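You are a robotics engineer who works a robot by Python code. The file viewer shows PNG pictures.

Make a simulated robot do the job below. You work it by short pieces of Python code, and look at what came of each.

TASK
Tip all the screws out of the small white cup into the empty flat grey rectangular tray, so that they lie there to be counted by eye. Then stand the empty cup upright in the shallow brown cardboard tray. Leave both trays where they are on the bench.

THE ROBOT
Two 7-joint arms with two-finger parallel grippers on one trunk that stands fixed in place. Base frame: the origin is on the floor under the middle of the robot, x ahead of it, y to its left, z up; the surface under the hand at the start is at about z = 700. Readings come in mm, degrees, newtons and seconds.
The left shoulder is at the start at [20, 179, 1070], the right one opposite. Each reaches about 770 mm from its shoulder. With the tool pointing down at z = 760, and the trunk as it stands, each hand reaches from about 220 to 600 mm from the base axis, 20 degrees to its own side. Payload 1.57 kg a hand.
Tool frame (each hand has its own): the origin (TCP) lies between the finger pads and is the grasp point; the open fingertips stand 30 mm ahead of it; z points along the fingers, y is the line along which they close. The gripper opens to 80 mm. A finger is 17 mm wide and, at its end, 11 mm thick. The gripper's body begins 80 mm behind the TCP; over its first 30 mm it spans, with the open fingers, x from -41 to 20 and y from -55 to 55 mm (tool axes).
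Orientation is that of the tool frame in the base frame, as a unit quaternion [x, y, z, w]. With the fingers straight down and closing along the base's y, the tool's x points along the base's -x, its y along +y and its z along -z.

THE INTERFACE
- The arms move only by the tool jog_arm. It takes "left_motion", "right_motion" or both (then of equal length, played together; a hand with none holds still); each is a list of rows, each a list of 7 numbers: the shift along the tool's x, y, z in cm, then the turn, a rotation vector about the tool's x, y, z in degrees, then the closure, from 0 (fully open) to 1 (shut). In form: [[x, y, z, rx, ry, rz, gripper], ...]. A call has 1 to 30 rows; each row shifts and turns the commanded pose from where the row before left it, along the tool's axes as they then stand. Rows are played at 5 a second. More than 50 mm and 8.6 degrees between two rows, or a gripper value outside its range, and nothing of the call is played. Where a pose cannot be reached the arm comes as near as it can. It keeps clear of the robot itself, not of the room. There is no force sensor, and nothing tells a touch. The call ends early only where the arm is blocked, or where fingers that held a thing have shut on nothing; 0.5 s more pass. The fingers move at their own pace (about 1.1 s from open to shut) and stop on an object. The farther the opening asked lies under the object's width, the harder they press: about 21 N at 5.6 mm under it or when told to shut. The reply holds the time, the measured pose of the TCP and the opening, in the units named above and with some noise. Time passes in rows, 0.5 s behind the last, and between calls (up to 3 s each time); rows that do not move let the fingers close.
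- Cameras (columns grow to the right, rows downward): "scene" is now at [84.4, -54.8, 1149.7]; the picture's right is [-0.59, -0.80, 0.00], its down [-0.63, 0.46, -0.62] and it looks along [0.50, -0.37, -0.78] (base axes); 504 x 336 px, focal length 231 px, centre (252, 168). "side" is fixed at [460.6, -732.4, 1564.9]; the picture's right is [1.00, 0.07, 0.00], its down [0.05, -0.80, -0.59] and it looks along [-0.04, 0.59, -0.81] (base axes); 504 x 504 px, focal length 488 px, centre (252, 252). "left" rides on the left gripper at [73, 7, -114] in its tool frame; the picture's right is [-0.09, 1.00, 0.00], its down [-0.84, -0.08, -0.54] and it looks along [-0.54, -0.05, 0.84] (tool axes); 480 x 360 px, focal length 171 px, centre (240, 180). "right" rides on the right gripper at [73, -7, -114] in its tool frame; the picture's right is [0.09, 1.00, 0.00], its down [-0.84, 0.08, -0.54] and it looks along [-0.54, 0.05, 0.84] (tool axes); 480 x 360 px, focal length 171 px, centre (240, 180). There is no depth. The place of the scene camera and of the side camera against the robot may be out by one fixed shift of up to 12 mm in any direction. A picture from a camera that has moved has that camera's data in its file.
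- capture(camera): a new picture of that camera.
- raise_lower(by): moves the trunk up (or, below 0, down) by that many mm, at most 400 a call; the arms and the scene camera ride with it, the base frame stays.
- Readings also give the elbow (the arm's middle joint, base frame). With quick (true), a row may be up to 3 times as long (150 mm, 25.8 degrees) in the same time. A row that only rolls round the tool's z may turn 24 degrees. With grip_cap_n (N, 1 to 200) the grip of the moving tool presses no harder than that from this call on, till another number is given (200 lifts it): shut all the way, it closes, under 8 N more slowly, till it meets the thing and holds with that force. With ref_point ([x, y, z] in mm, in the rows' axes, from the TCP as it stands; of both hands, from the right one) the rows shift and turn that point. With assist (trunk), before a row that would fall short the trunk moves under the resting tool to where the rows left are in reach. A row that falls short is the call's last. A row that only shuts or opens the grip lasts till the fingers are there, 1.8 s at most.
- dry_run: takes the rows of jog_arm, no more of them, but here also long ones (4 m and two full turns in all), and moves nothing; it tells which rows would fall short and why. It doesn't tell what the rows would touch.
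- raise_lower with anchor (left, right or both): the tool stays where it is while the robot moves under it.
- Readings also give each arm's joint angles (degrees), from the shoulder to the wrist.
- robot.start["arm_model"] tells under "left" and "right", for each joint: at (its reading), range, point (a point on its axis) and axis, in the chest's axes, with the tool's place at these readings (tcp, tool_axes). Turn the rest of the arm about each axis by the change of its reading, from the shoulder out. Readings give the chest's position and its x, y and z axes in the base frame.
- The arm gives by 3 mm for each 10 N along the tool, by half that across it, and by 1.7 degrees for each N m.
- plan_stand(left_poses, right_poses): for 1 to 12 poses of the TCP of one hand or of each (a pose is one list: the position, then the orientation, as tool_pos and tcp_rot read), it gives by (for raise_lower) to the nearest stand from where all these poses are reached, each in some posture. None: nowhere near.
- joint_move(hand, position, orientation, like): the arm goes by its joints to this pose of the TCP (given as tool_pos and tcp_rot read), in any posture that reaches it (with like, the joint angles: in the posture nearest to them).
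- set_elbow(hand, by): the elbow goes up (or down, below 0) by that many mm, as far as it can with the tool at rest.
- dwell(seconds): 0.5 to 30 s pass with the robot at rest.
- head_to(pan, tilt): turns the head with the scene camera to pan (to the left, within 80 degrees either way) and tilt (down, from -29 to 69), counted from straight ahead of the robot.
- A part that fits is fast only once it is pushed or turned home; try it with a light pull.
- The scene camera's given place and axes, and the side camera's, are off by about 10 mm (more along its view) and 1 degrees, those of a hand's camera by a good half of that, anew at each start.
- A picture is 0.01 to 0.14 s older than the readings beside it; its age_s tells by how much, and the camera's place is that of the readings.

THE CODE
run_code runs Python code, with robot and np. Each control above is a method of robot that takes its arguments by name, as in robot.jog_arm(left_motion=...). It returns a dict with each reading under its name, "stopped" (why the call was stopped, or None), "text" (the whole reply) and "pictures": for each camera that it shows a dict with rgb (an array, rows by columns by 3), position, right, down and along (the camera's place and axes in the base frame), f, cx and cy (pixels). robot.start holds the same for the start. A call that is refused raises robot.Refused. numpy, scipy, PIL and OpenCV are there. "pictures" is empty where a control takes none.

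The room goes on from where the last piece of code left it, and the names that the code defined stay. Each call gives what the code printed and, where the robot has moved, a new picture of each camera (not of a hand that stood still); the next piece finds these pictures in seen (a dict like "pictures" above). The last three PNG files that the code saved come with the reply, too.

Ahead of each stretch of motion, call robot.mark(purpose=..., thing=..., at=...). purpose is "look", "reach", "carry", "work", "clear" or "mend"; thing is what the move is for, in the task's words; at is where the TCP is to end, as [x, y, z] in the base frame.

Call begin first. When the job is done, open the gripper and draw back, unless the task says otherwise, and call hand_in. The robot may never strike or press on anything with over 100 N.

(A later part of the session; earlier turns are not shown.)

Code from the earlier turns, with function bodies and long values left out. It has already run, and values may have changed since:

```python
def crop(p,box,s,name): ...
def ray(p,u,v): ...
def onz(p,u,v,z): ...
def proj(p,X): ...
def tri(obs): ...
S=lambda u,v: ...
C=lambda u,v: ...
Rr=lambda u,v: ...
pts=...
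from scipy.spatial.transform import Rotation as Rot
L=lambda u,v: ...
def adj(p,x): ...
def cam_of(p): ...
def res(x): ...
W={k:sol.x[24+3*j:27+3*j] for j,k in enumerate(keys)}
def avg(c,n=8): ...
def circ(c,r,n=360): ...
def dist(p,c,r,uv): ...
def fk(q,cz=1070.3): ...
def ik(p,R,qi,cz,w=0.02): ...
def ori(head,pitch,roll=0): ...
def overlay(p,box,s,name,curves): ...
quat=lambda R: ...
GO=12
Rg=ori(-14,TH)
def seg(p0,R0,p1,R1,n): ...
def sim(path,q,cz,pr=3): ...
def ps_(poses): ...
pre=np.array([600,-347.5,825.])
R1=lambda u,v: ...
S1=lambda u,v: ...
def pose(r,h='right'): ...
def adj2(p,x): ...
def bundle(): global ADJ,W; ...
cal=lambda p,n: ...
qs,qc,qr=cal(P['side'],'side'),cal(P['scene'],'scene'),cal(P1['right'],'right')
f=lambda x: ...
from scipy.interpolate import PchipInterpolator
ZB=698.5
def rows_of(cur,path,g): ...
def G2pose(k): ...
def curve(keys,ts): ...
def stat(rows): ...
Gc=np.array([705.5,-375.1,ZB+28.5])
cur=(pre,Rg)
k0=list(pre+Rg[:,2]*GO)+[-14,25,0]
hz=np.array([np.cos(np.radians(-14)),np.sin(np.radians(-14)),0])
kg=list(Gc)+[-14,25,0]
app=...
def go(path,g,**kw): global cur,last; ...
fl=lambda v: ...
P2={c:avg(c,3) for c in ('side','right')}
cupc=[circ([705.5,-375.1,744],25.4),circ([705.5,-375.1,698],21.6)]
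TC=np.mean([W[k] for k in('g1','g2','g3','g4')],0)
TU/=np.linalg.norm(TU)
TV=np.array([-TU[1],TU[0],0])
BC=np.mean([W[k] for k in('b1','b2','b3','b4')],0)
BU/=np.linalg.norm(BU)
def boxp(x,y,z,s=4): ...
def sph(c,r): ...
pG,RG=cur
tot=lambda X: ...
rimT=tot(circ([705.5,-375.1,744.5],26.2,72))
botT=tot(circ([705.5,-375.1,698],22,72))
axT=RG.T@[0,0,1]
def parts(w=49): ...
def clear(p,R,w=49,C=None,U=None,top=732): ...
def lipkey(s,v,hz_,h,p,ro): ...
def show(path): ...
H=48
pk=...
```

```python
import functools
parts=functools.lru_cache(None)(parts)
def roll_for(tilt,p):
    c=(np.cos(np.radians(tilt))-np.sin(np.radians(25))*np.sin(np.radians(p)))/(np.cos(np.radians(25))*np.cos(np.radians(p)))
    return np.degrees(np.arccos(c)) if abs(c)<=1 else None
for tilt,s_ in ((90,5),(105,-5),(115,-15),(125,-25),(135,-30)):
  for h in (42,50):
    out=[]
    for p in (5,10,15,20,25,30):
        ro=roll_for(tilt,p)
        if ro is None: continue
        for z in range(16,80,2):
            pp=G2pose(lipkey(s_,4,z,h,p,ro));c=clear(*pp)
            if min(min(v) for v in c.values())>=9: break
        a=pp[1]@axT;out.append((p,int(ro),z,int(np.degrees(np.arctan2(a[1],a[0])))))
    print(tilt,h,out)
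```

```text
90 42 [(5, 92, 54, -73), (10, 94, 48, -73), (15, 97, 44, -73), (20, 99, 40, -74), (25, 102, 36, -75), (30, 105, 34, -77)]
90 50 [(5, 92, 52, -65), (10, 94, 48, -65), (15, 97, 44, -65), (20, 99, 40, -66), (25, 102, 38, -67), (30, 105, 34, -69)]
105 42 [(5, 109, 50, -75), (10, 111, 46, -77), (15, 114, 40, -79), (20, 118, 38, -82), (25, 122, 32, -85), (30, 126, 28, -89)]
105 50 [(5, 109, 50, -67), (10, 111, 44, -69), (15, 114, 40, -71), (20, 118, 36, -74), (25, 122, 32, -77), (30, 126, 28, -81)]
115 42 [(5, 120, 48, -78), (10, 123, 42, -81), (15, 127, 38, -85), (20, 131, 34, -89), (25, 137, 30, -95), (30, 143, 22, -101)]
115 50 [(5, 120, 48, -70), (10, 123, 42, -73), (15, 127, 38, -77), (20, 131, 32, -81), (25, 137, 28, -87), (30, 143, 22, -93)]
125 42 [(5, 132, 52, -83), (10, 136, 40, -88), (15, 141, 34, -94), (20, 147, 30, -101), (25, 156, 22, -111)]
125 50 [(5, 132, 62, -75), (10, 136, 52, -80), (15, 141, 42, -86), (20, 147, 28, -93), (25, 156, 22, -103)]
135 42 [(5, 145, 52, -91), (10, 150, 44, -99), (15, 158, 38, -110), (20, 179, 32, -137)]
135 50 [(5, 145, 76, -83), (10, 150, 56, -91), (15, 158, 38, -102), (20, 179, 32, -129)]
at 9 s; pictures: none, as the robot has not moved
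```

```python
kc=[322,-216,790,45,27,20]
carry=curve([kg,[700,-373.5,745,-14,25,0],[655,-358,783,-9,25,0],[480,-280,803,20,25,0],[350,-226,797,41,26,6],kc],[0,2,5,11,16,19])
pk=[kc,lipkey(8,4,60,45,29,68),lipkey(8,4,36,46,30,104),lipkey(0,4,30,47,29,125),lipkey(-18,4,27,48,27,139),lipkey(-36,6,29,49,21,149),lipkey(-44,7,42,48,14,156)]
pour=curve(pk,[0,7,13,20,28,36,42])
stat(rows_of(cur,carry,1));stat(rows_of(carry[-1],pour,1))
show(carry[-5::2]);show(pour[::3]+pour[-1:])
d=robot.dry_run(right_motion=rows_of(cur,carry[::2]+pour[2::3],1));print(d['text'])
if d['text']=='every row is in reach':
    robot.mark(purpose='carry',thing='small white cup',at=fl(carry[-1][0]))
    r=go(carry,1.0)
    P3={c:avg(c,3) for c in ('side','right','scene')}
    p,R=pose(r)
    trayc=[[W[k] for k in('g1','g2','g3','g4','g1')]]
    overlay(cal(P3['right'],'right'),(60,40,420,320),4,'a.png',trayc+[rimT@R.T+p,botT@R.T+p])
```

```text
19 mm [ 8. 11. 16. 23. 23. 25. 30. 34. 35. 35. 31. 31. 32. 30. 26. 18. 13. 11.
  6.] deg [0.  0.  0.8 1.9 2.3 3.2 4.5 5.3 5.6 5.5 4.9 4.6 4.7 4.3 3.6 2.6 2.9 4.5
 5.6]
42 mm [5. 4. 4. 3. 3. 2. 2. 2. 3. 4. 4. 3. 2. 1. 1. 1. 1. 0. 0. 0. 1. 1. 2. 2.
 2. 2. 2. 2. 2. 2. 2. 2. 2. 1. 1. 1. 1. 2. 2. 2. 3. 3.] deg [7.3 7.1 7.  6.9 6.7 6.6 6.5 6.5 6.6 6.5 6.1 5.4 4.5 3.8 3.4 3.1 2.9 2.6
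 2.4 2.2 2.1 1.9 1.8 1.7 1.6 1.6 1.5 1.5 1.4 1.4 1.4 1.4 1.4 1.4 1.5 1.5
 1.6 1.6 1.7 1.7 1.8 1.8]
[ 359. -240.  804.] tilt 4 dir -41 lip s 29 v 66 h 116 {'cup': (36, 69), 'fing': (52, 81), 'body': (70, 103), 'wrist': (98, 129), 'cam': (175, 207)}
[ 330. -229.  800.] tilt 8 dir -40 lip s 13 v 40 h 110 {'cup': (33, 64), 'fing': (42, 75), 'body': (65, 98), 'wrist': (101, 126), 'cam': (171, 204)}
[ 314. -224.  795.] tilt 18 dir -43 lip s 8 v 25 h 100 {'cup': (37, 57), 'fing': (37, 64), 'body': (62, 91), 'wrist': (102, 123), 'cam': (164, 198)}
[ 311. -223.  793.] tilt 25 dir -46 lip s 9 v 21 h 94 {'cup': (38, 53), 'fing': (36, 58), 'body': (58, 87), 'wrist': (102, 121), 'cam': (159, 193)}
[ 303. -222.  785.] tilt 43 dir -52 lip s 9 v 11 h 76 {'cup': (27, 44), 'fing': (35, 43), 'body': (51, 76), 'wrist': (100, 115), 'cam': (139, 172)}
[ 301. -222.  778.] tilt 60 dir -59 lip s 8 v 4 h 60 {'cup': (22, 40), 'fing': (19, 33), 'body': (49, 66), 'wrist': (97, 110), 'cam': (114, 147)}
[ 305. -226.  771.] tilt 76 dir -66 lip s 8 v 3 h 45 {'cup': (24, 38), 'fing': (11, 26), 'body': (40, 63), 'wrist': (89, 104), 'cam': (88, 118)}
[ 311. -229.  766.] tilt 89 dir -72 lip s 8 v 4 h 36 {'cup': (27, 36), 'fing': (10, 21), 'body': (39, 57), 'wrist': (82, 100), 'cam': (68, 94)}
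[ 313. -229.  765.] tilt 97 dir -77 lip s 4 v 4 h 33 {'cup': (25, 32), 'fing': (11, 20), 'body': (41, 55), 'wrist': (80, 99), 'cam': (56, 80)}
[ 314. -228.  764.] tilt 103 dir -82 lip s 1 v 5 h 31 {'cup': (24, 30), 'fing': (10, 20), 'body': (43, 54), 'wrist': (78, 97), 'cam': (47, 69)}
[ 314. -226.  763.] tilt 107 dir -85 lip s -3 v 3 h 29 {'cup': (24, 28), 'fing': (9, 21), 'body': (44, 54), 'wrist': (76, 94), 'cam': (39, 60)}
[ 314. -221.  763.] tilt 111 dir -88 lip s -10 v 4 h 28 {'cup': (23, 27), 'fing': (9, 22), 'body': (43, 53), 'wrist': (73, 92), 'cam': (31, 53)}
[ 314. -216.  762.] tilt 115 dir -91 lip s -18 v 4 h 27 {'cup': (22, 27), 'fing': (10, 23), 'body': (43, 53), 'wrist': (71, 89), 'cam': (23, 46)}
[ 314. -211.  762.] tilt 118 dir -93 lip s -25 v 6 h 27 {'cup': (22, 27), 'fing': (10, 24), 'body': (42, 52), 'wrist': (67, 85), 'cam': (15, 38)}
[ 313. -206.  763.] tilt 122 dir -95 lip s -32 v 6 h 28 {'cup': (22, 28), 'fing': (11, 27), 'body': (40, 51), 'wrist': (63, 80), 'cam': (10, 30)}
[ 312. -203.  764.] tilt 126 dir -97 lip s -38 v 6 h 30 {'cup': (23, 29), 'fing': (12, 31), 'body': (39, 50), 'wrist': (60, 74), 'cam': (6, 22)}
[ 311. -201.  769.] tilt 131 dir -99 lip s -42 v 5 h 36 {'cup': (26, 36), 'fing': (17, 39), 'body': (41, 52), 'wrist': (60, 71), 'cam': (9, 16)}
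[ 310. -201.  774.] tilt 135 dir -101 lip s -44 v 7 h 42 {'cup': (29, 42), 'fing': (22, 46), 'body': (43, 54), 'wrist': (61, 70), 'cam': (11, 13)}
every row is in reach
stopped None t 13.7 pos [ 313.  -223.   795.3] err [-1.4  0.6 -0.1] [ 0.  -0.2  0.3] w 49.4 q [11.3, 115.4, -51.7, 138.0, 58.9, 18.0, -144.6] elbow [20.6, -452.3, 1079.6] chest [-0.3, 1.1, 974.2]
at 14 s; pictures: scene, right, side, a.png
```

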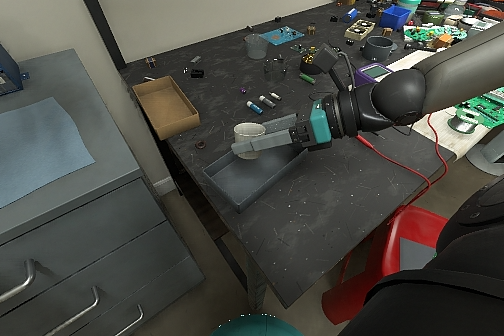

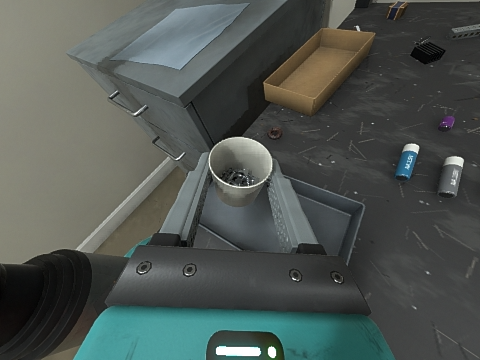

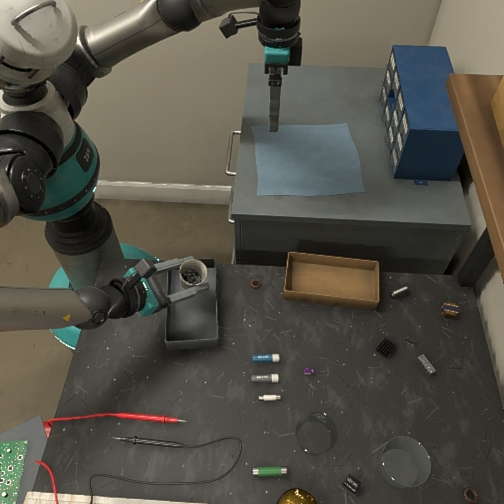

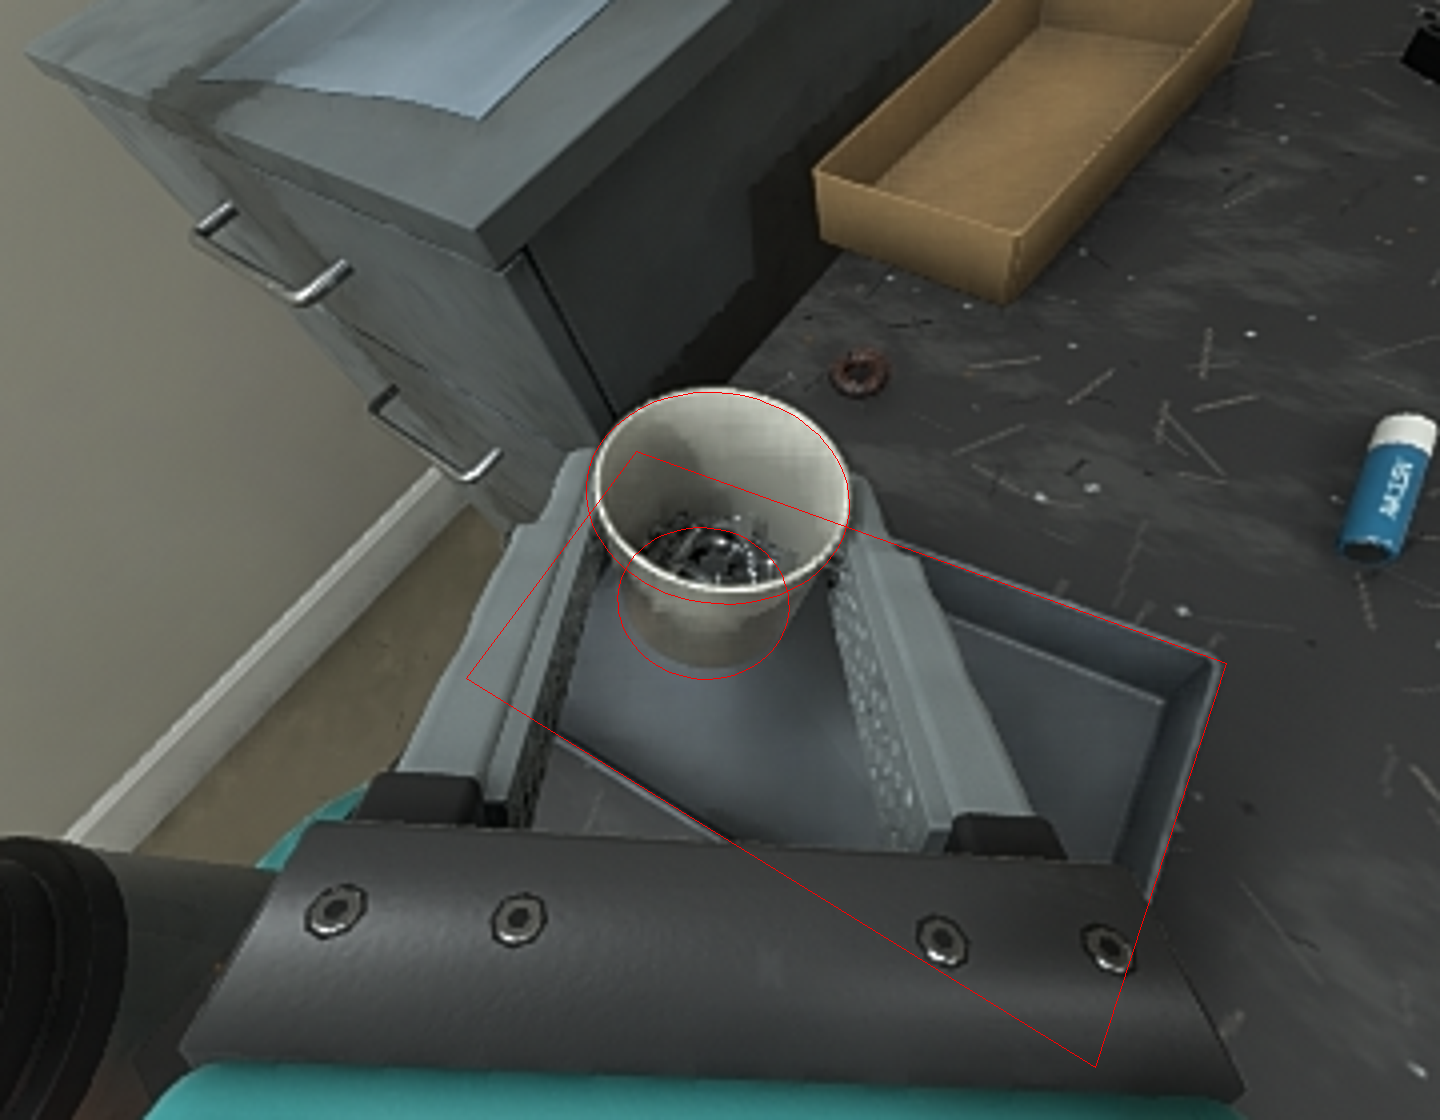

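```python
pk[5]=lipkey(-35,5,32,47,21,149);pk[4]=lipkey(-18,4,28,47,27,139);pk[6]=lipkey(-42,6,44,47,14,156)
pour=curve(pk,[0,7,13,20,28,36,42])
show(pour[26::3])
d=robot.dry_run(right_motion=rows_of(cur,pour[:28],1));print(d['text'])
if d['text']=='every row is in reach':
    robot.mark(purpose='work',thing='screws from the small white cup into the grey tray',at=fl(pour[-1][0]))
    r=go(pour[:28],1.0)
    P4={c:avg(c,3) for c in ('side','right','scene')}
    crop(P4['right'],(150,60,390,260),5,'a.png');crop(P4['scene'],(190,100,340,220),7,'b.png');crop(P4['side'],(120,240,260,370),7,'c.png')
```

```text
[ 314. -217.  763.] tilt 114 dir -91 lip s -16 v 4 h 28 {'cup': (23, 28), 'fing': (10, 23), 'body': (44, 54), 'wrist': (73, 91), 'cam': (26, 49)}
[ 314. -212.  763.] tilt 117 dir -94 lip s -22 v 6 h 28 {'cup': (23, 28), 'fing': (11, 25), 'body': (44, 54), 'wrist': (71, 88), 'cam': (20, 42)}
[ 313. -208.  764.] tilt 121 dir -96 lip s -29 v 6 h 30 {'cup': (24, 29), 'fing': (12, 28), 'body': (44, 53), 'wrist': (68, 84), 'cam': (16, 35)}
[ 311. -205.  766.] tilt 125 dir -98 lip s -35 v 5 h 32 {'cup': (25, 32), 'fing': (14, 32), 'body': (43, 53), 'wrist': (66, 79), 'cam': (13, 27)}
[ 310. -203.  770.] tilt 130 dir -100 lip s -39 v 4 h 37 {'cup': (28, 36), 'fing': (18, 39), 'body': (44, 54), 'wrist': (64, 75), 'cam': (13, 21)}
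[ 309. -203.  776.] tilt 135 dir -102 lip s -42 v 6 h 44 {'cup': (32, 44), 'fing': (23, 48), 'body': (46, 56), 'wrist': (64, 72), 'cam': (15, 15)}
every row is in reach
stopped None t 19.8 pos [ 314.4 -215.8  764.4] err [ 0.5 -0.2  1.3] [0.1 0.  0. ] w 48.7 q [-16.2, 119.1, -36.2, 135.2, 75.7, 30.2, -44.2] elbow [75.5, -441.9, 1086.8] chest [-0.7, -0.2, 973.4]
at 20 s; pictures: scene, right, side, a.png, b.png, c.png
```

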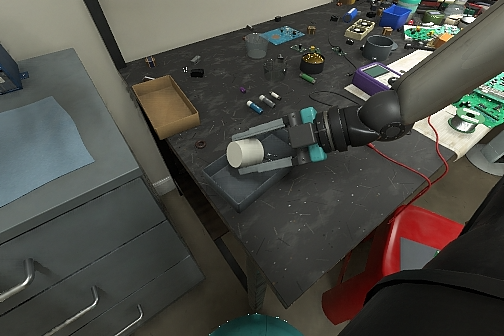

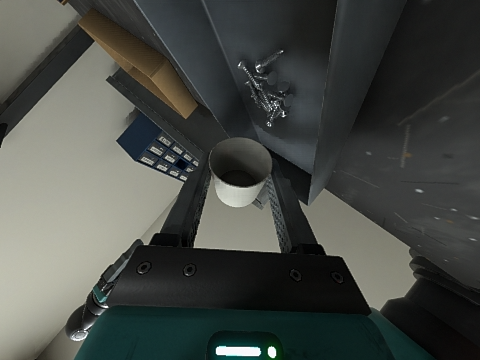

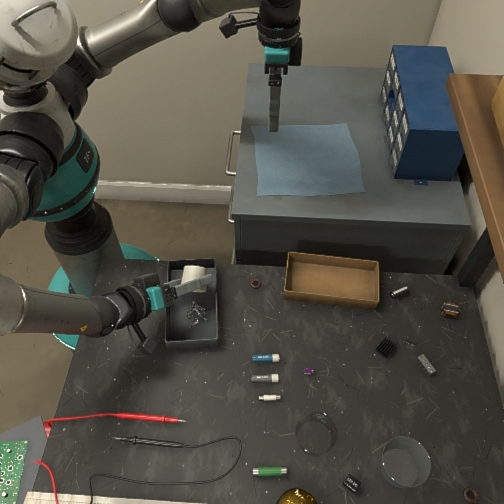

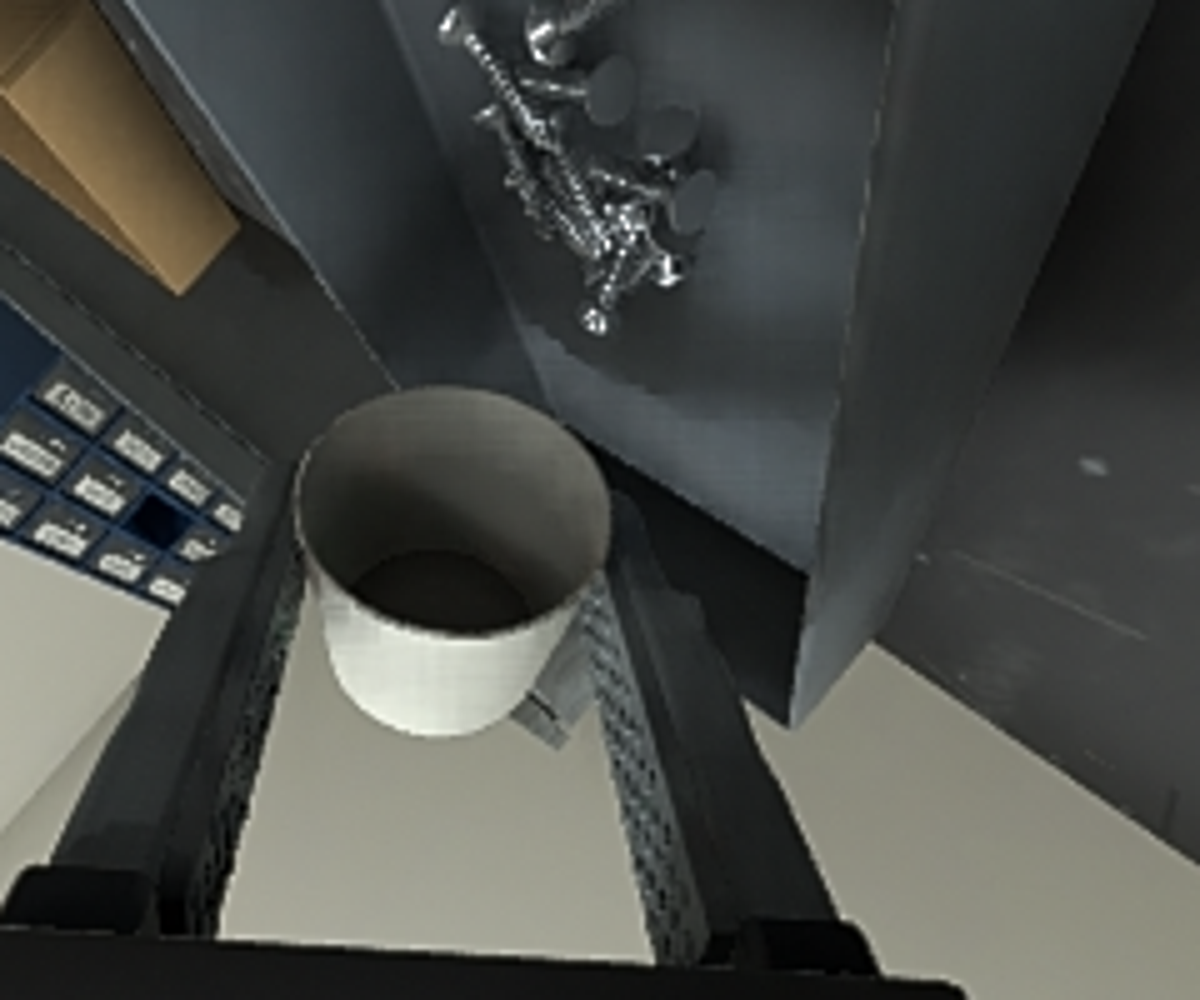

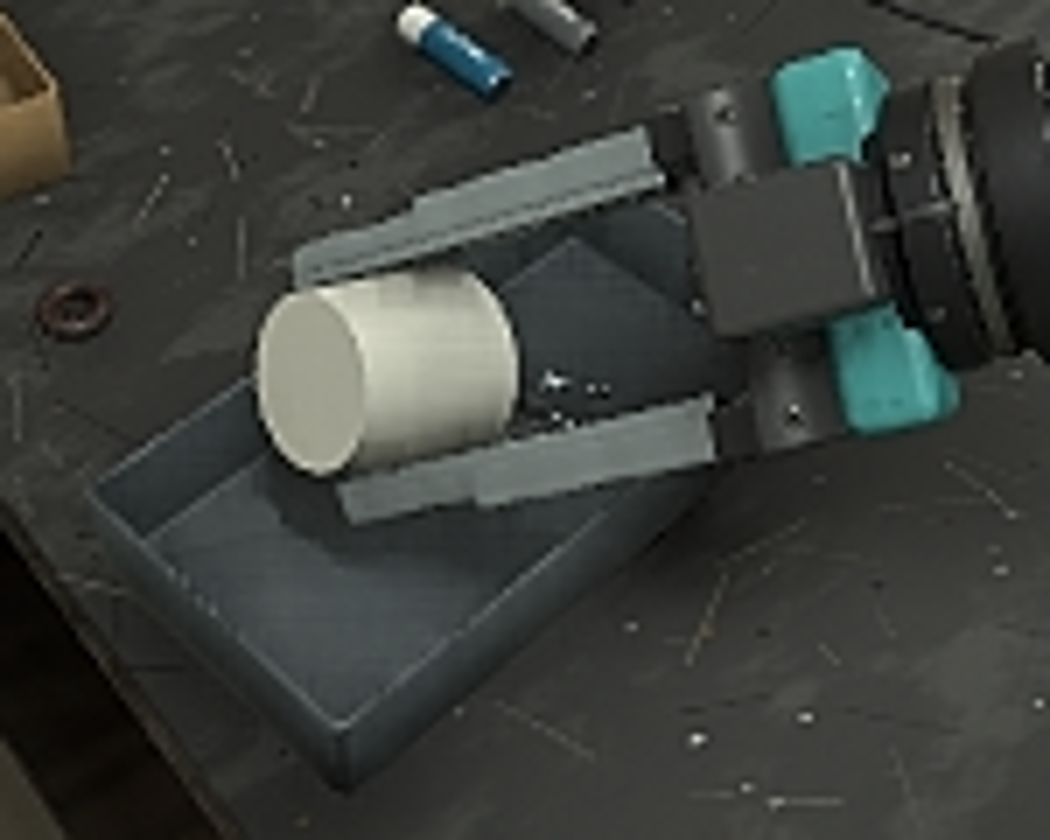

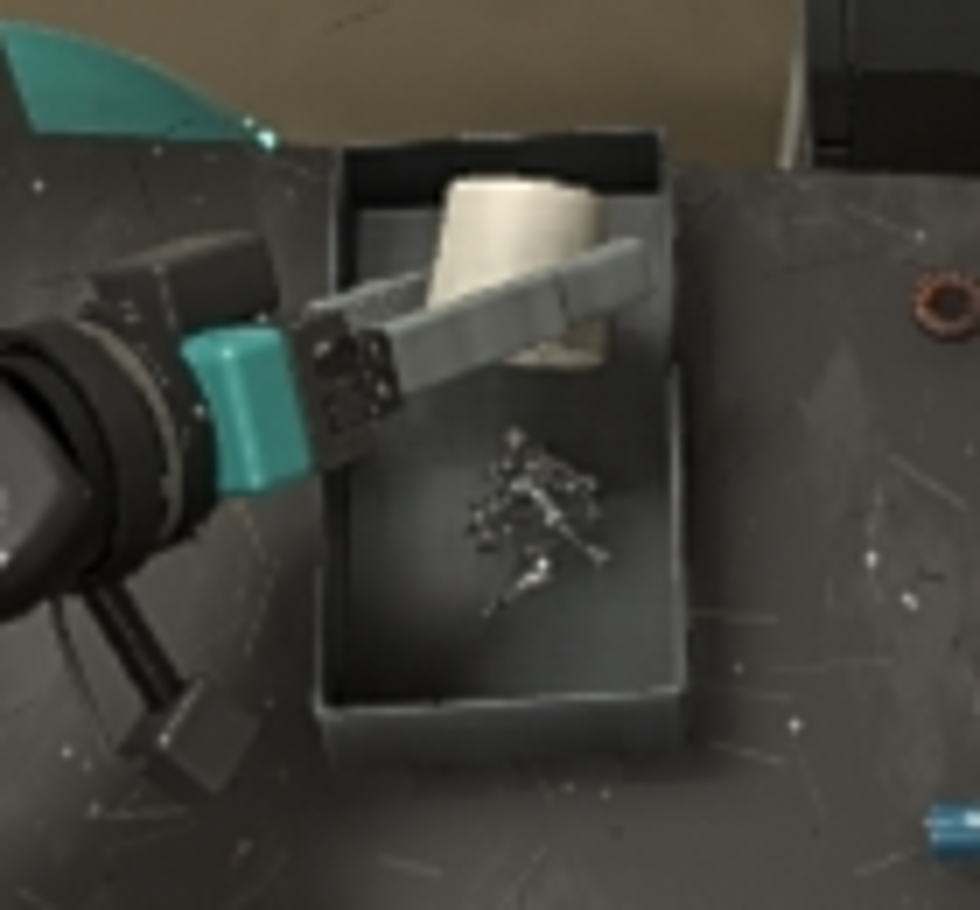

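```python
P3['right']['name']='right'
R3=lambda u,v:(P3['right'],60+u/4,40+v/4)
pts['b1'].append(R3(815,170));pts['b4'].append(R3(1018,235));pts['ring'].append(R3(860,372));pts['g3'].append(R3(1220,660));pts['cab1'].append(R3(477,232));pts['cloth1'].append(R3(480,118))
bundle()
BC=np.mean([W[k] for k in('b1','b2','b3','b4')],0);BU=(W['b2']+W['b3']-W['b1']-W['b4']);BU[2]=0;BU/=np.linalg.norm(BU);BV=np.array([-BU[1],BU[0],0]);HB=np.degrees(np.arctan2(BU[1],BU[0]));print(BC,HB)
for s_ in (-35,-28,-22,-15,-5,10):
    G=BC+BU*s_;G[2]=Gc[2]+2
    for w in (49,58): print(s_,w,clear(*G2pose(list(G)+[HB,25,0]),w,BC,BU))
Gb=BC+BU*-26
k1=list(pk[4]);
back=curve([k1,[k1[0]+6,k1[1]+1,790,46,27,104],[370,-198,808,36,26,45],[500,-166,805,8,25,3],[Gb[0],Gb[1],778,HB,25,0]],[0,5,13,20,25])
stat(rows_of(cur,back,1));show(back[:14:2])
down=[G2pose([Gb[0],Gb[1],z,HB,25,0]) for z in (750,729)]
print(robot.dry_run(right_motion=rows_of(cur,back+down,1))['text'])
q=sim(back+down,np.array(last['right_joint angles']),974)
g=dict(P4['right']);g['rgb']=255*(g['rgb']/255)**0.6;crop(g,(195,35,305,215),6,'a.png')
```

```text
[[-9.9 -9.8 -6.1 -0.1  0.2  0. ]
 [-0.2 -5.6  1.   0.1  0.7  0.1]
 [-2.1  3.1  0.6 -0.6 -0.3 -0.3]
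 [ 0.9 -0.8 -6.3 -0.4  0.  -0.1]] 0.3912791337054396 [ 0.6 -0.  -0.9 -0.4  1.9 -0.6 -3.8  1.8 -0.4 -1.3]
cuprim [ 704.6 -375.1  745. ]
g1 [ 257.  -144.   731.1]
g2 [ 354.6 -130.6  727.6]
g3 [ 378.7 -317.3  732.5]
g4 [ 282.8 -329.3  732. ]
b1 [ 509.9 -103.5  730.8]
b2 [ 698.6 -118.2  732.5]
b3 [ 689.7 -216.7  732.8]
b4 [ 501.6 -202.3  733.2]
purple [ 551.7 -359.3  705.2]
ring [ 443.1 -169.7  702. ]
bluecap [ 490.1 -337.7  708. ]
greycap [ 490.2 -377.7  707.5]
trafo [ 837.  -213.2  710.8]
heat [ 700.6 -301.3  706.6]
probe [ 338.3 -466.2  709.6]
cab1 [383.6 -41.7 775. ]
cab2 [888.7 -42.6 777.3]
cloth1 [435.7  12.1 779.1]
cloth2 [673.9  37.1 778.5]
s1 [ 679.3 -316.6  700.8]
s2 [ 729.5 -134.   698.7]
s3 [ 723.  -205.9  698.9]
s4 [ 774.4 -248.7  699. ]
s5 [ 668.7 -371.6  700.9]
ring2 [ 811.6 -553.6  704. ]
green [ 485.6 -539.   709.1]
[ 599.9648858  -160.16103036  732.3324286 ] -4.433990762318515
-35 49 {'cup': (24, 1), 'fing': (8, 14), 'body': (37, 34), 'wrist': (67, 57), 'cam': (106, 136)}
-35 58 {'cup': (24, 1), 'fing': (3, 14), 'body': (37, 34), 'wrist': (67, 57), 'cam': (106, 136)}
-28 49 {'cup': (24, 1), 'fing': (8, 14), 'body': (31, 34), 'wrist': (62, 57), 'cam': (105, 136)}
-28 58 {'cup': (24, 1), 'fing': (3, 14), 'body': (31, 34), 'wrist': (62, 57), 'cam': (105, 136)}
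-22 49 {'cup': (24, 1), 'fing': (8, 14), 'body': (26, 34), 'wrist': (57, 57), 'cam': (104, 136)}
-22 58 {'cup': (24, 1), 'fing': (3, 14), 'body': (26, 34), 'wrist': (57, 57), 'cam': (104, 136)}
-15 49 {'cup': (24, 1), 'fing': (8, 14), 'body': (21, 34), 'wrist': (52, 57), 'cam': (103, 136)}
-15 58 {'cup': (24, 1), 'fing': (3, 14), 'body': (21, 34), 'wrist': (52, 57), 'cam': (103, 136)}
-5 49 {'cup': (24, 1), 'fing': (8, 14), 'body': (17, 34), 'wrist': (45, 57), 'cam': (103, 136)}
-5 58 {'cup': (24, 1), 'fing': (3, 14), 'body': (17, 34), 'wrist': (45, 57), 'cam': (103, 136)}
10 49 {'cup': (24, 1), 'fing': (8, 14), 'body': (4, 34), 'wrist': (36, 57), 'cam': (103, 136)}
10 58 {'cup': (24, 1), 'fing': (3, 14), 'body': (4, 34), 'wrist': (36, 57), 'cam': (103, 136)}
25 mm [ 8.  8.  7.  6.  5.  4.  5.  5.  6.  6.  7.  7.  8. 12. 17. 20. 22. 23.
 21. 19. 16. 16. 16. 16. 16.] deg [6.9 6.9 6.9 6.9 7.  7.1 7.2 7.2 7.2 7.1 6.9 6.6 6.2 6.4 6.8 6.9 6.6 5.8
 4.7 3.3 2.7 2.5 2.3 2.1 1.9]
[ 314. -216.  771.] tilt 110 dir -87 lip s -16 v 4 h 36 {'cup': (26, 36), 'fing': (16, 30), 'body': (47, 59), 'wrist': (79, 98), 'cam': (35, 61)}
[ 316. -215.  785.] tilt 101 dir -79 lip s -11 v 9 h 52 {'cup': (34, 52), 'fing': (29, 41), 'body': (49, 71), 'wrist': (91, 113), 'cam': (61, 91)}
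[ 320. -214.  795.] tilt 90 dir -72 lip s -6 v 14 h 65 {'cup': (41, 65), 'fing': (40, 50), 'body': (51, 81), 'wrist': (99, 123), 'cam': (87, 118)}
[ 325. -213.  802.] tilt 78 dir -67 lip s -1 v 22 h 76 {'cup': (47, 70), 'fing': (35, 58), 'body': (57, 90), 'wrist': (104, 129), 'cam': (110, 143)}
[ 334. -211.  808.] tilt 66 dir -64 lip s 2 v 34 h 87 {'cup': (44, 71), 'fing': (35, 63), 'body': (61, 92), 'wrist': (107, 134), 'cam': (133, 166)}
[ 346. -208.  812.] tilt 53 dir -63 lip s 4 v 48 h 98 {'cup': (40, 72), 'fing': (35, 68), 'body': (63, 96), 'wrist': (108, 137), 'cam': (153, 186)}
[ 361. -204.  813.] tilt 40 dir -63 lip s 3 v 66 h 106 {'cup': (39, 73), 'fing': (43, 73), 'body': (70, 101), 'wrist': (107, 138), 'cam': (169, 200)}
every row is in reach
0 [ 314. -216.  771.] [-14. 120. -37. 136.  76.  30. -50.] 0.0 elbow [  74. -440. 1096.]
3 [ 318. -215.  791.] [ -8. 122. -39. 138.  74.  28. -66.] 0.0 elbow [  61. -436. 1109.]
6 [ 325. -213.  802.] [ -2. 120. -40. 139.  75.  22. -86.] 0.0 elbow [  46. -440. 1104.]
9 [ 340. -210.  810.] [   5.  115.  -40.  140.   88.   14. -120.] 0.0 elbow [  32. -451. 1081.]
12 [ 361. -204.  813.] [ -12.  122.  -26.  141.  114.   25. -158.] 0.0 elbow [  76. -433. 1109.]
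15 [ 408. -190.  813.] [ -34.  146.  -12.  139.  131.   49. -171.] 6.3 elbow [ 175. -347. 1157.]
18 [ 471. -171.  811.] [ -39.  146.   -1.  124.  132.   38. -171.] 51.4 elbow [ 194. -343. 1143.]
21 [ 521. -162.  804.] [ -47.  146.    7.  113.  135.   31. -171.] 72.0 elbow [ 216. -339. 1121.]
24 [ 563. -157.  783.] [ -57.  146.   15.  102.  137.   28. -171.] 85.7 elbow [ 240. -336. 1086.]
26 [ 563. -157.  734.] [ -65.  146.   17.   98.  136.   31. -171.] 86.9 elbow [ 254. -335. 1053.]
at 20 s; pictures: scene, side, a.png
```

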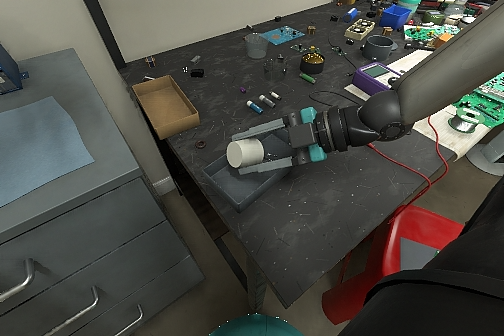

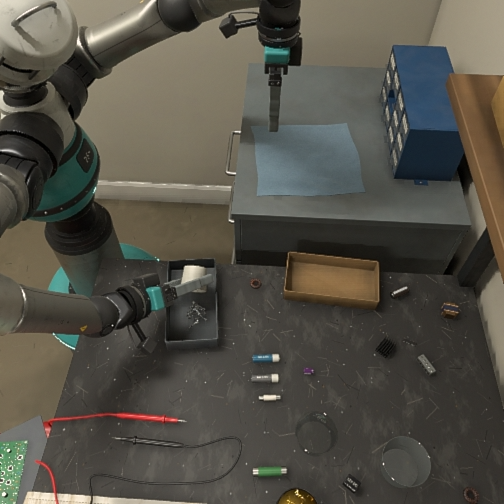

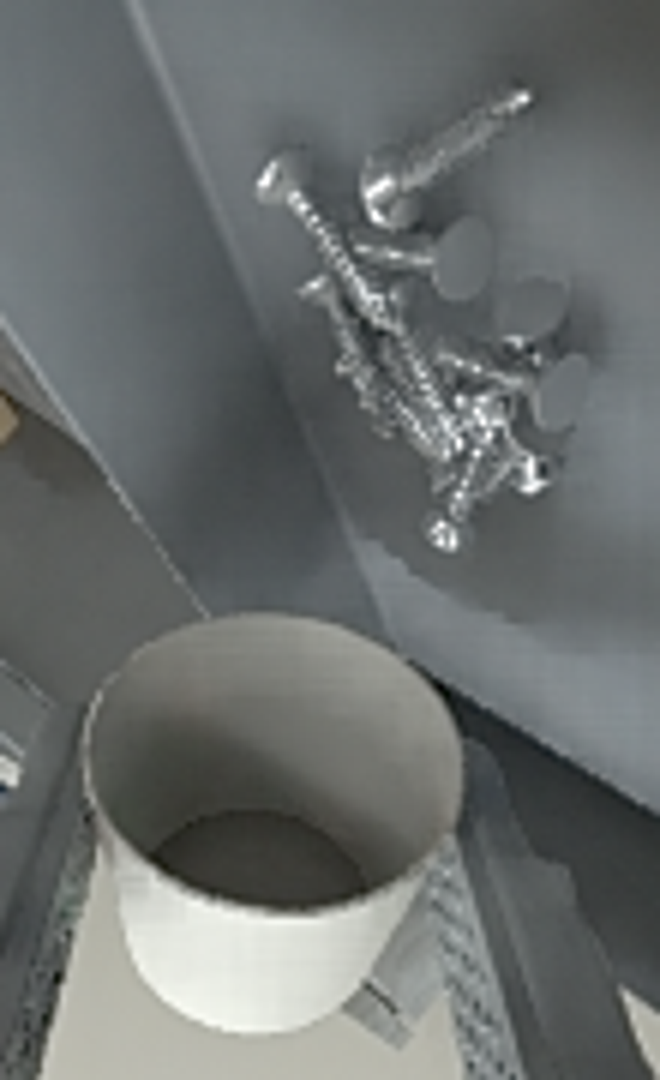

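```python
robot.mark(purpose='carry',thing='empty white cup to the brown cardboard tray',at=fl(down[-1][0]))
r=go(back,1.0)
P5={c:avg(c,3) for c in ('side','right','scene','left')}
p,R=pose(r)
bt=[[W[k] for k in('b1','b2','b3','b4','b1')]]
overlay(cal(P5['right'],'right'),(120,60,360,280),5,'a.png',bt+[rimT@R.T+p,botT@R.T+p])
crop(P5['side'],(150,220,400,370),6,'b.png');crop(P5['scene'],(190,110,330,220),8,'c.png')
```

```text
stopped None t 26.3 pos [ 563.1 -155.6  783.3] err [-0.1  1.7  0.2] [-0.  -0.2 -0.2] w 48.7 q [43.4, 37.7, -50.3, 109.6, 2.6, -70.8, -119.6] elbow [202.3, -341.5, 812.2] chest [0.3, -0.0, 975.7]
at 26 s; pictures: scene, right, side, a.png, b.png, c.png
```

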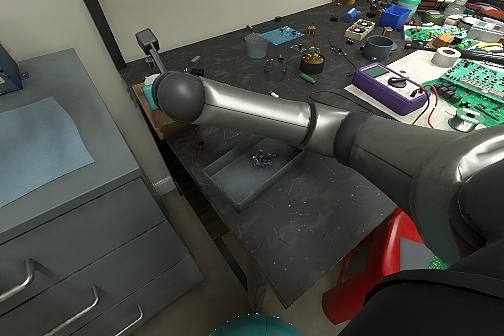

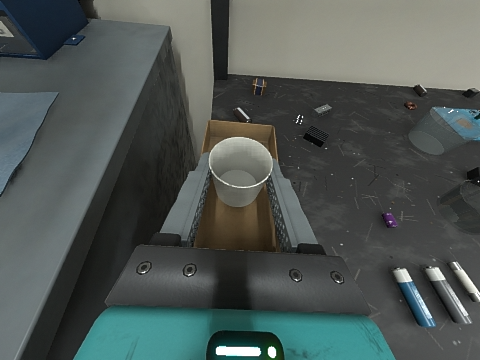

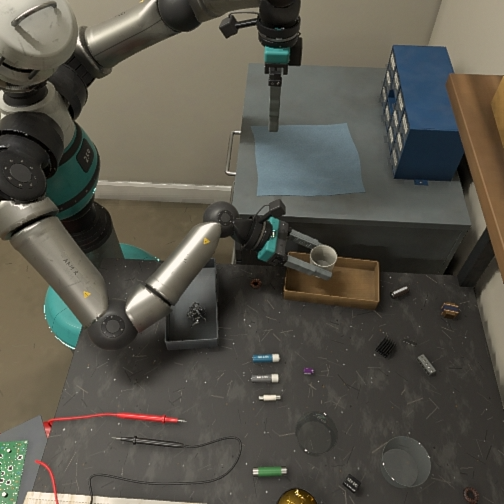

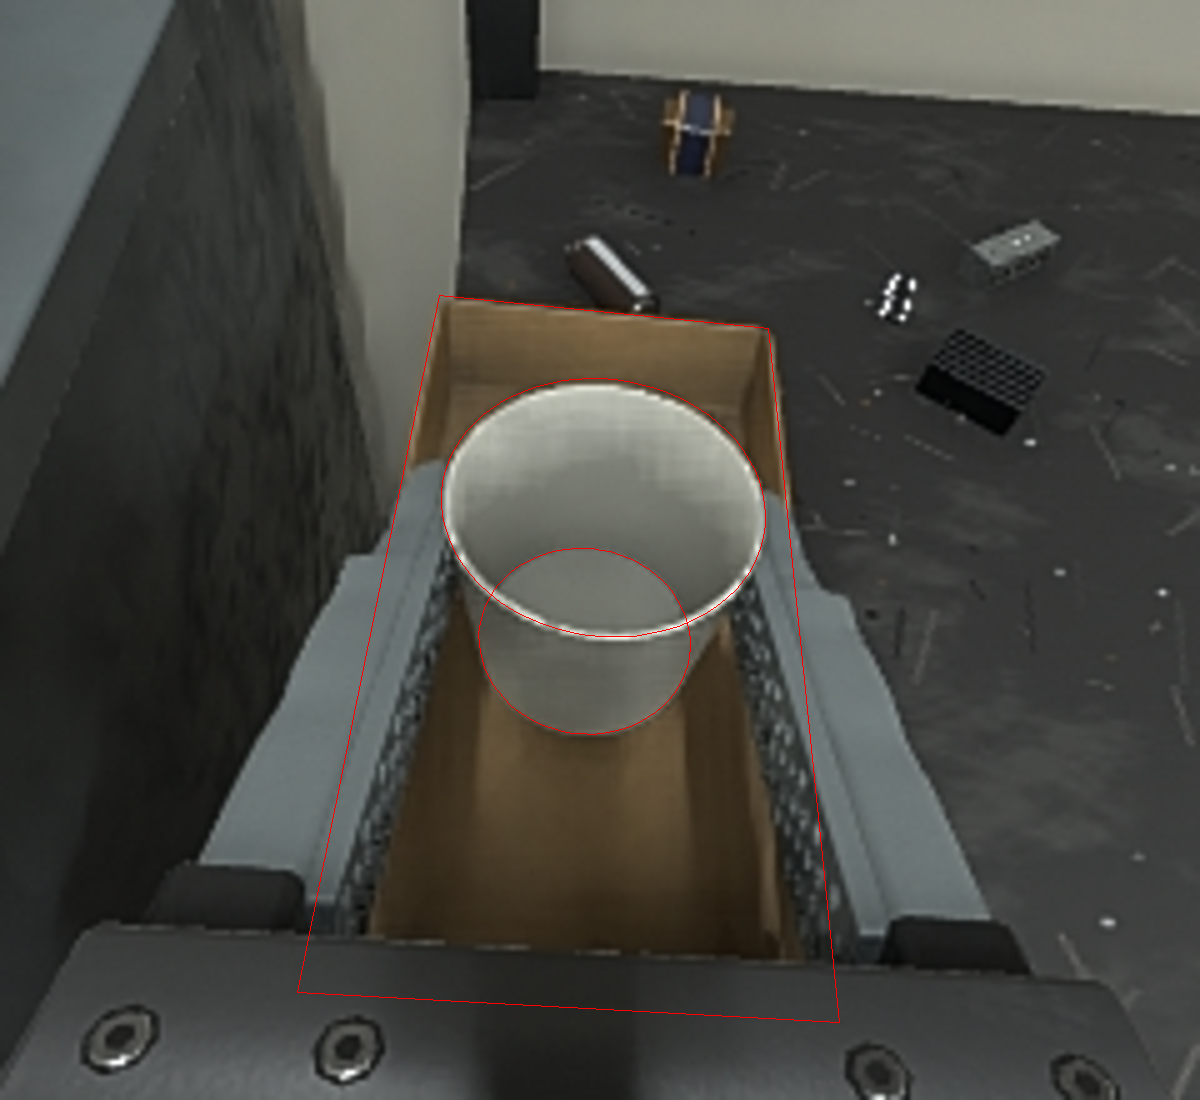

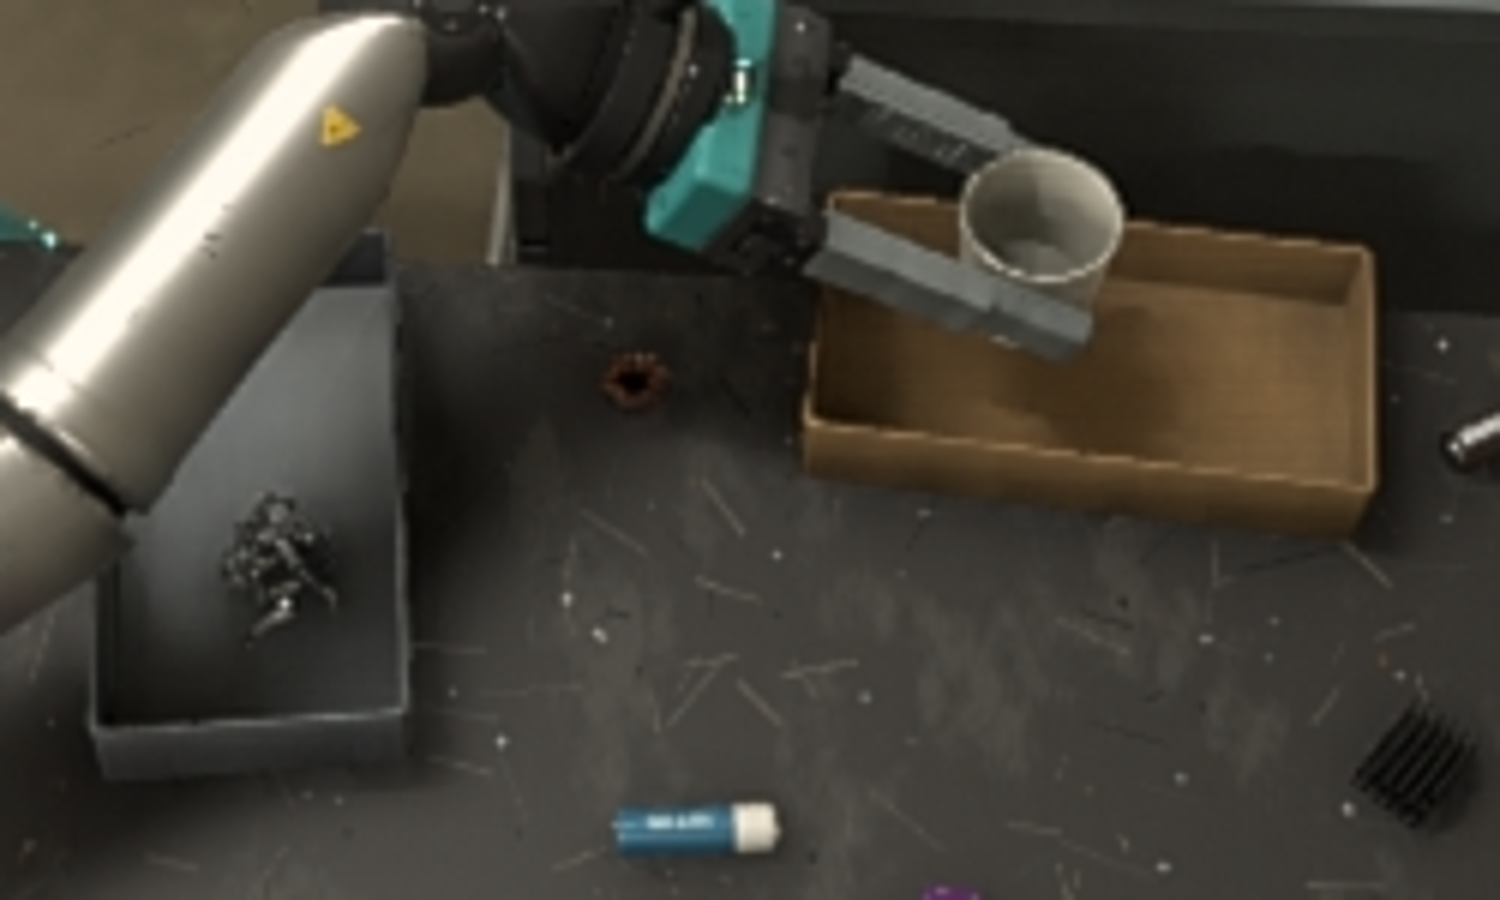

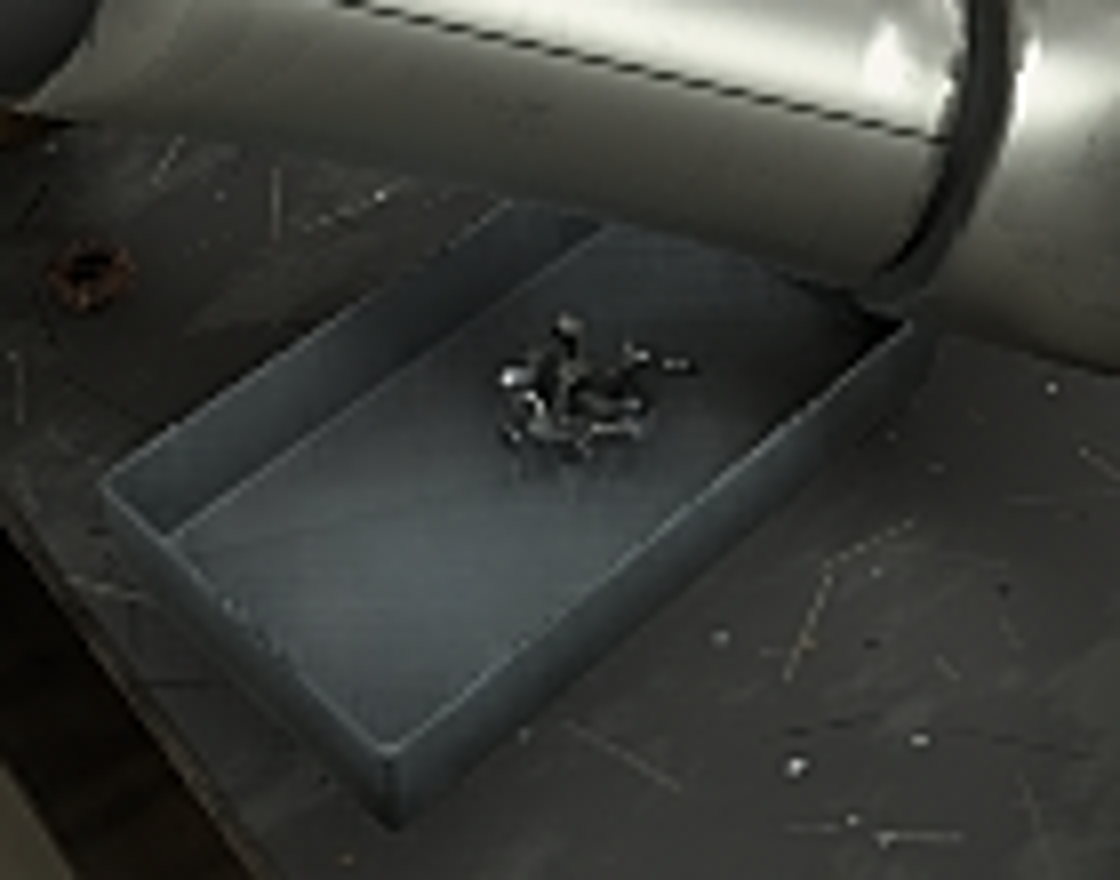

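```python
kb=[Gb[0],Gb[1]-0.7,Gc[2]+1.8,HB,25,0]
dn=curve([[Gb[0],Gb[1],778,HB,25,0],[kb[0],kb[1],745,HB,25,0],[kb[0],kb[1],kb[2]+3,HB,25,0],kb],[0,3,6,8])
qn=np.array(last['right_joint angles'])
q=sim(dn,qn,975)
for qq in (qn,q):
    J=fk(qq,975)[2];print([J[i][0].round(0) for i in (3,4,5)])
print(robot.dry_run(right_motion=rows_of(cur,dn,1))['text'])
e=np.array(last['right_elbow']);print('elbow radius',24*((e-qs['position'])@qs['along'])/qs['f'])
```

```text
0 [ 563. -158.  770.] [  42.   38.  -51.  108.    1.  -69. -119.] 0.0 elbow [ 196. -340.  806.]
3 [ 563. -158.  744.] [  39.   37.  -52.  106.   -2.  -65. -117.] 0.0 elbow [ 189. -338.  797.]
6 [ 563. -158.  735.] [  39.   37.  -52.  105.   -3.  -64. -116.] 0.0 elbow [ 187. -337.  794.]
7 [ 563. -158.  734.] [  39.   37.  -52.  105.   -3.  -64. -116.] 0.0 elbow [ 187. -337.  793.]
[array([ 201., -340.,  810.]), array([ 271., -284.,  820.]), array([ 373., -141.,  872.])]
[array([ 187., -337.,  793.]), array([ 260., -283.,  791.]), array([ 373., -143.,  823.])]
every row is in reach
elbow radius 41.4818084422571
at 26 s; pictures: scene, side
```

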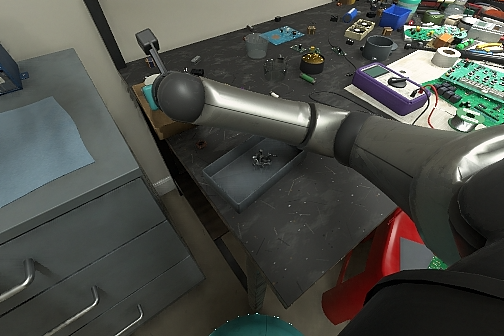

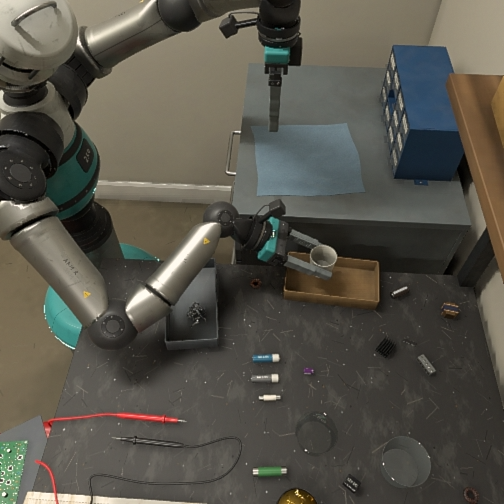

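```python
robot.mark(purpose='carry',thing='empty white cup to the brown cardboard tray',at=fl(dn[-1][0]))
r=robot.set_elbow(hand='right',by=55);print(r['stopped'],r['right_tool_pos'],r['right_elbow'])
r=go(dn,1.0)
P6={c:avg(c,3) for c in ('side','right')}
p,R=pose(r)
overlay(cal(P6['right'],'right'),(120,60,360,280),5,'a.png',bt+[rimT@R.T+p,botT@R.T+p])
crop(P6['side'],(220,210,400,330),7,'b.png')
```

```text
None [563.0, -155.3, 783.4] [218.5, -361.1, 861.5]
stopped None t 28.9 pos [ 563.4 -157.6  735. ] err [0.2 0.4 1.1] [-0.  -0.2 -0.2] w 48.7 q [52.6, 42.9, -71.3, 105.1, -0.6, -64.8, -101.4] elbow [210.4, -357.9, 840.9] chest [-0.1, -0.8, 974.5]
at 29 s; pictures: scene, right, side, a.png, b.png
```

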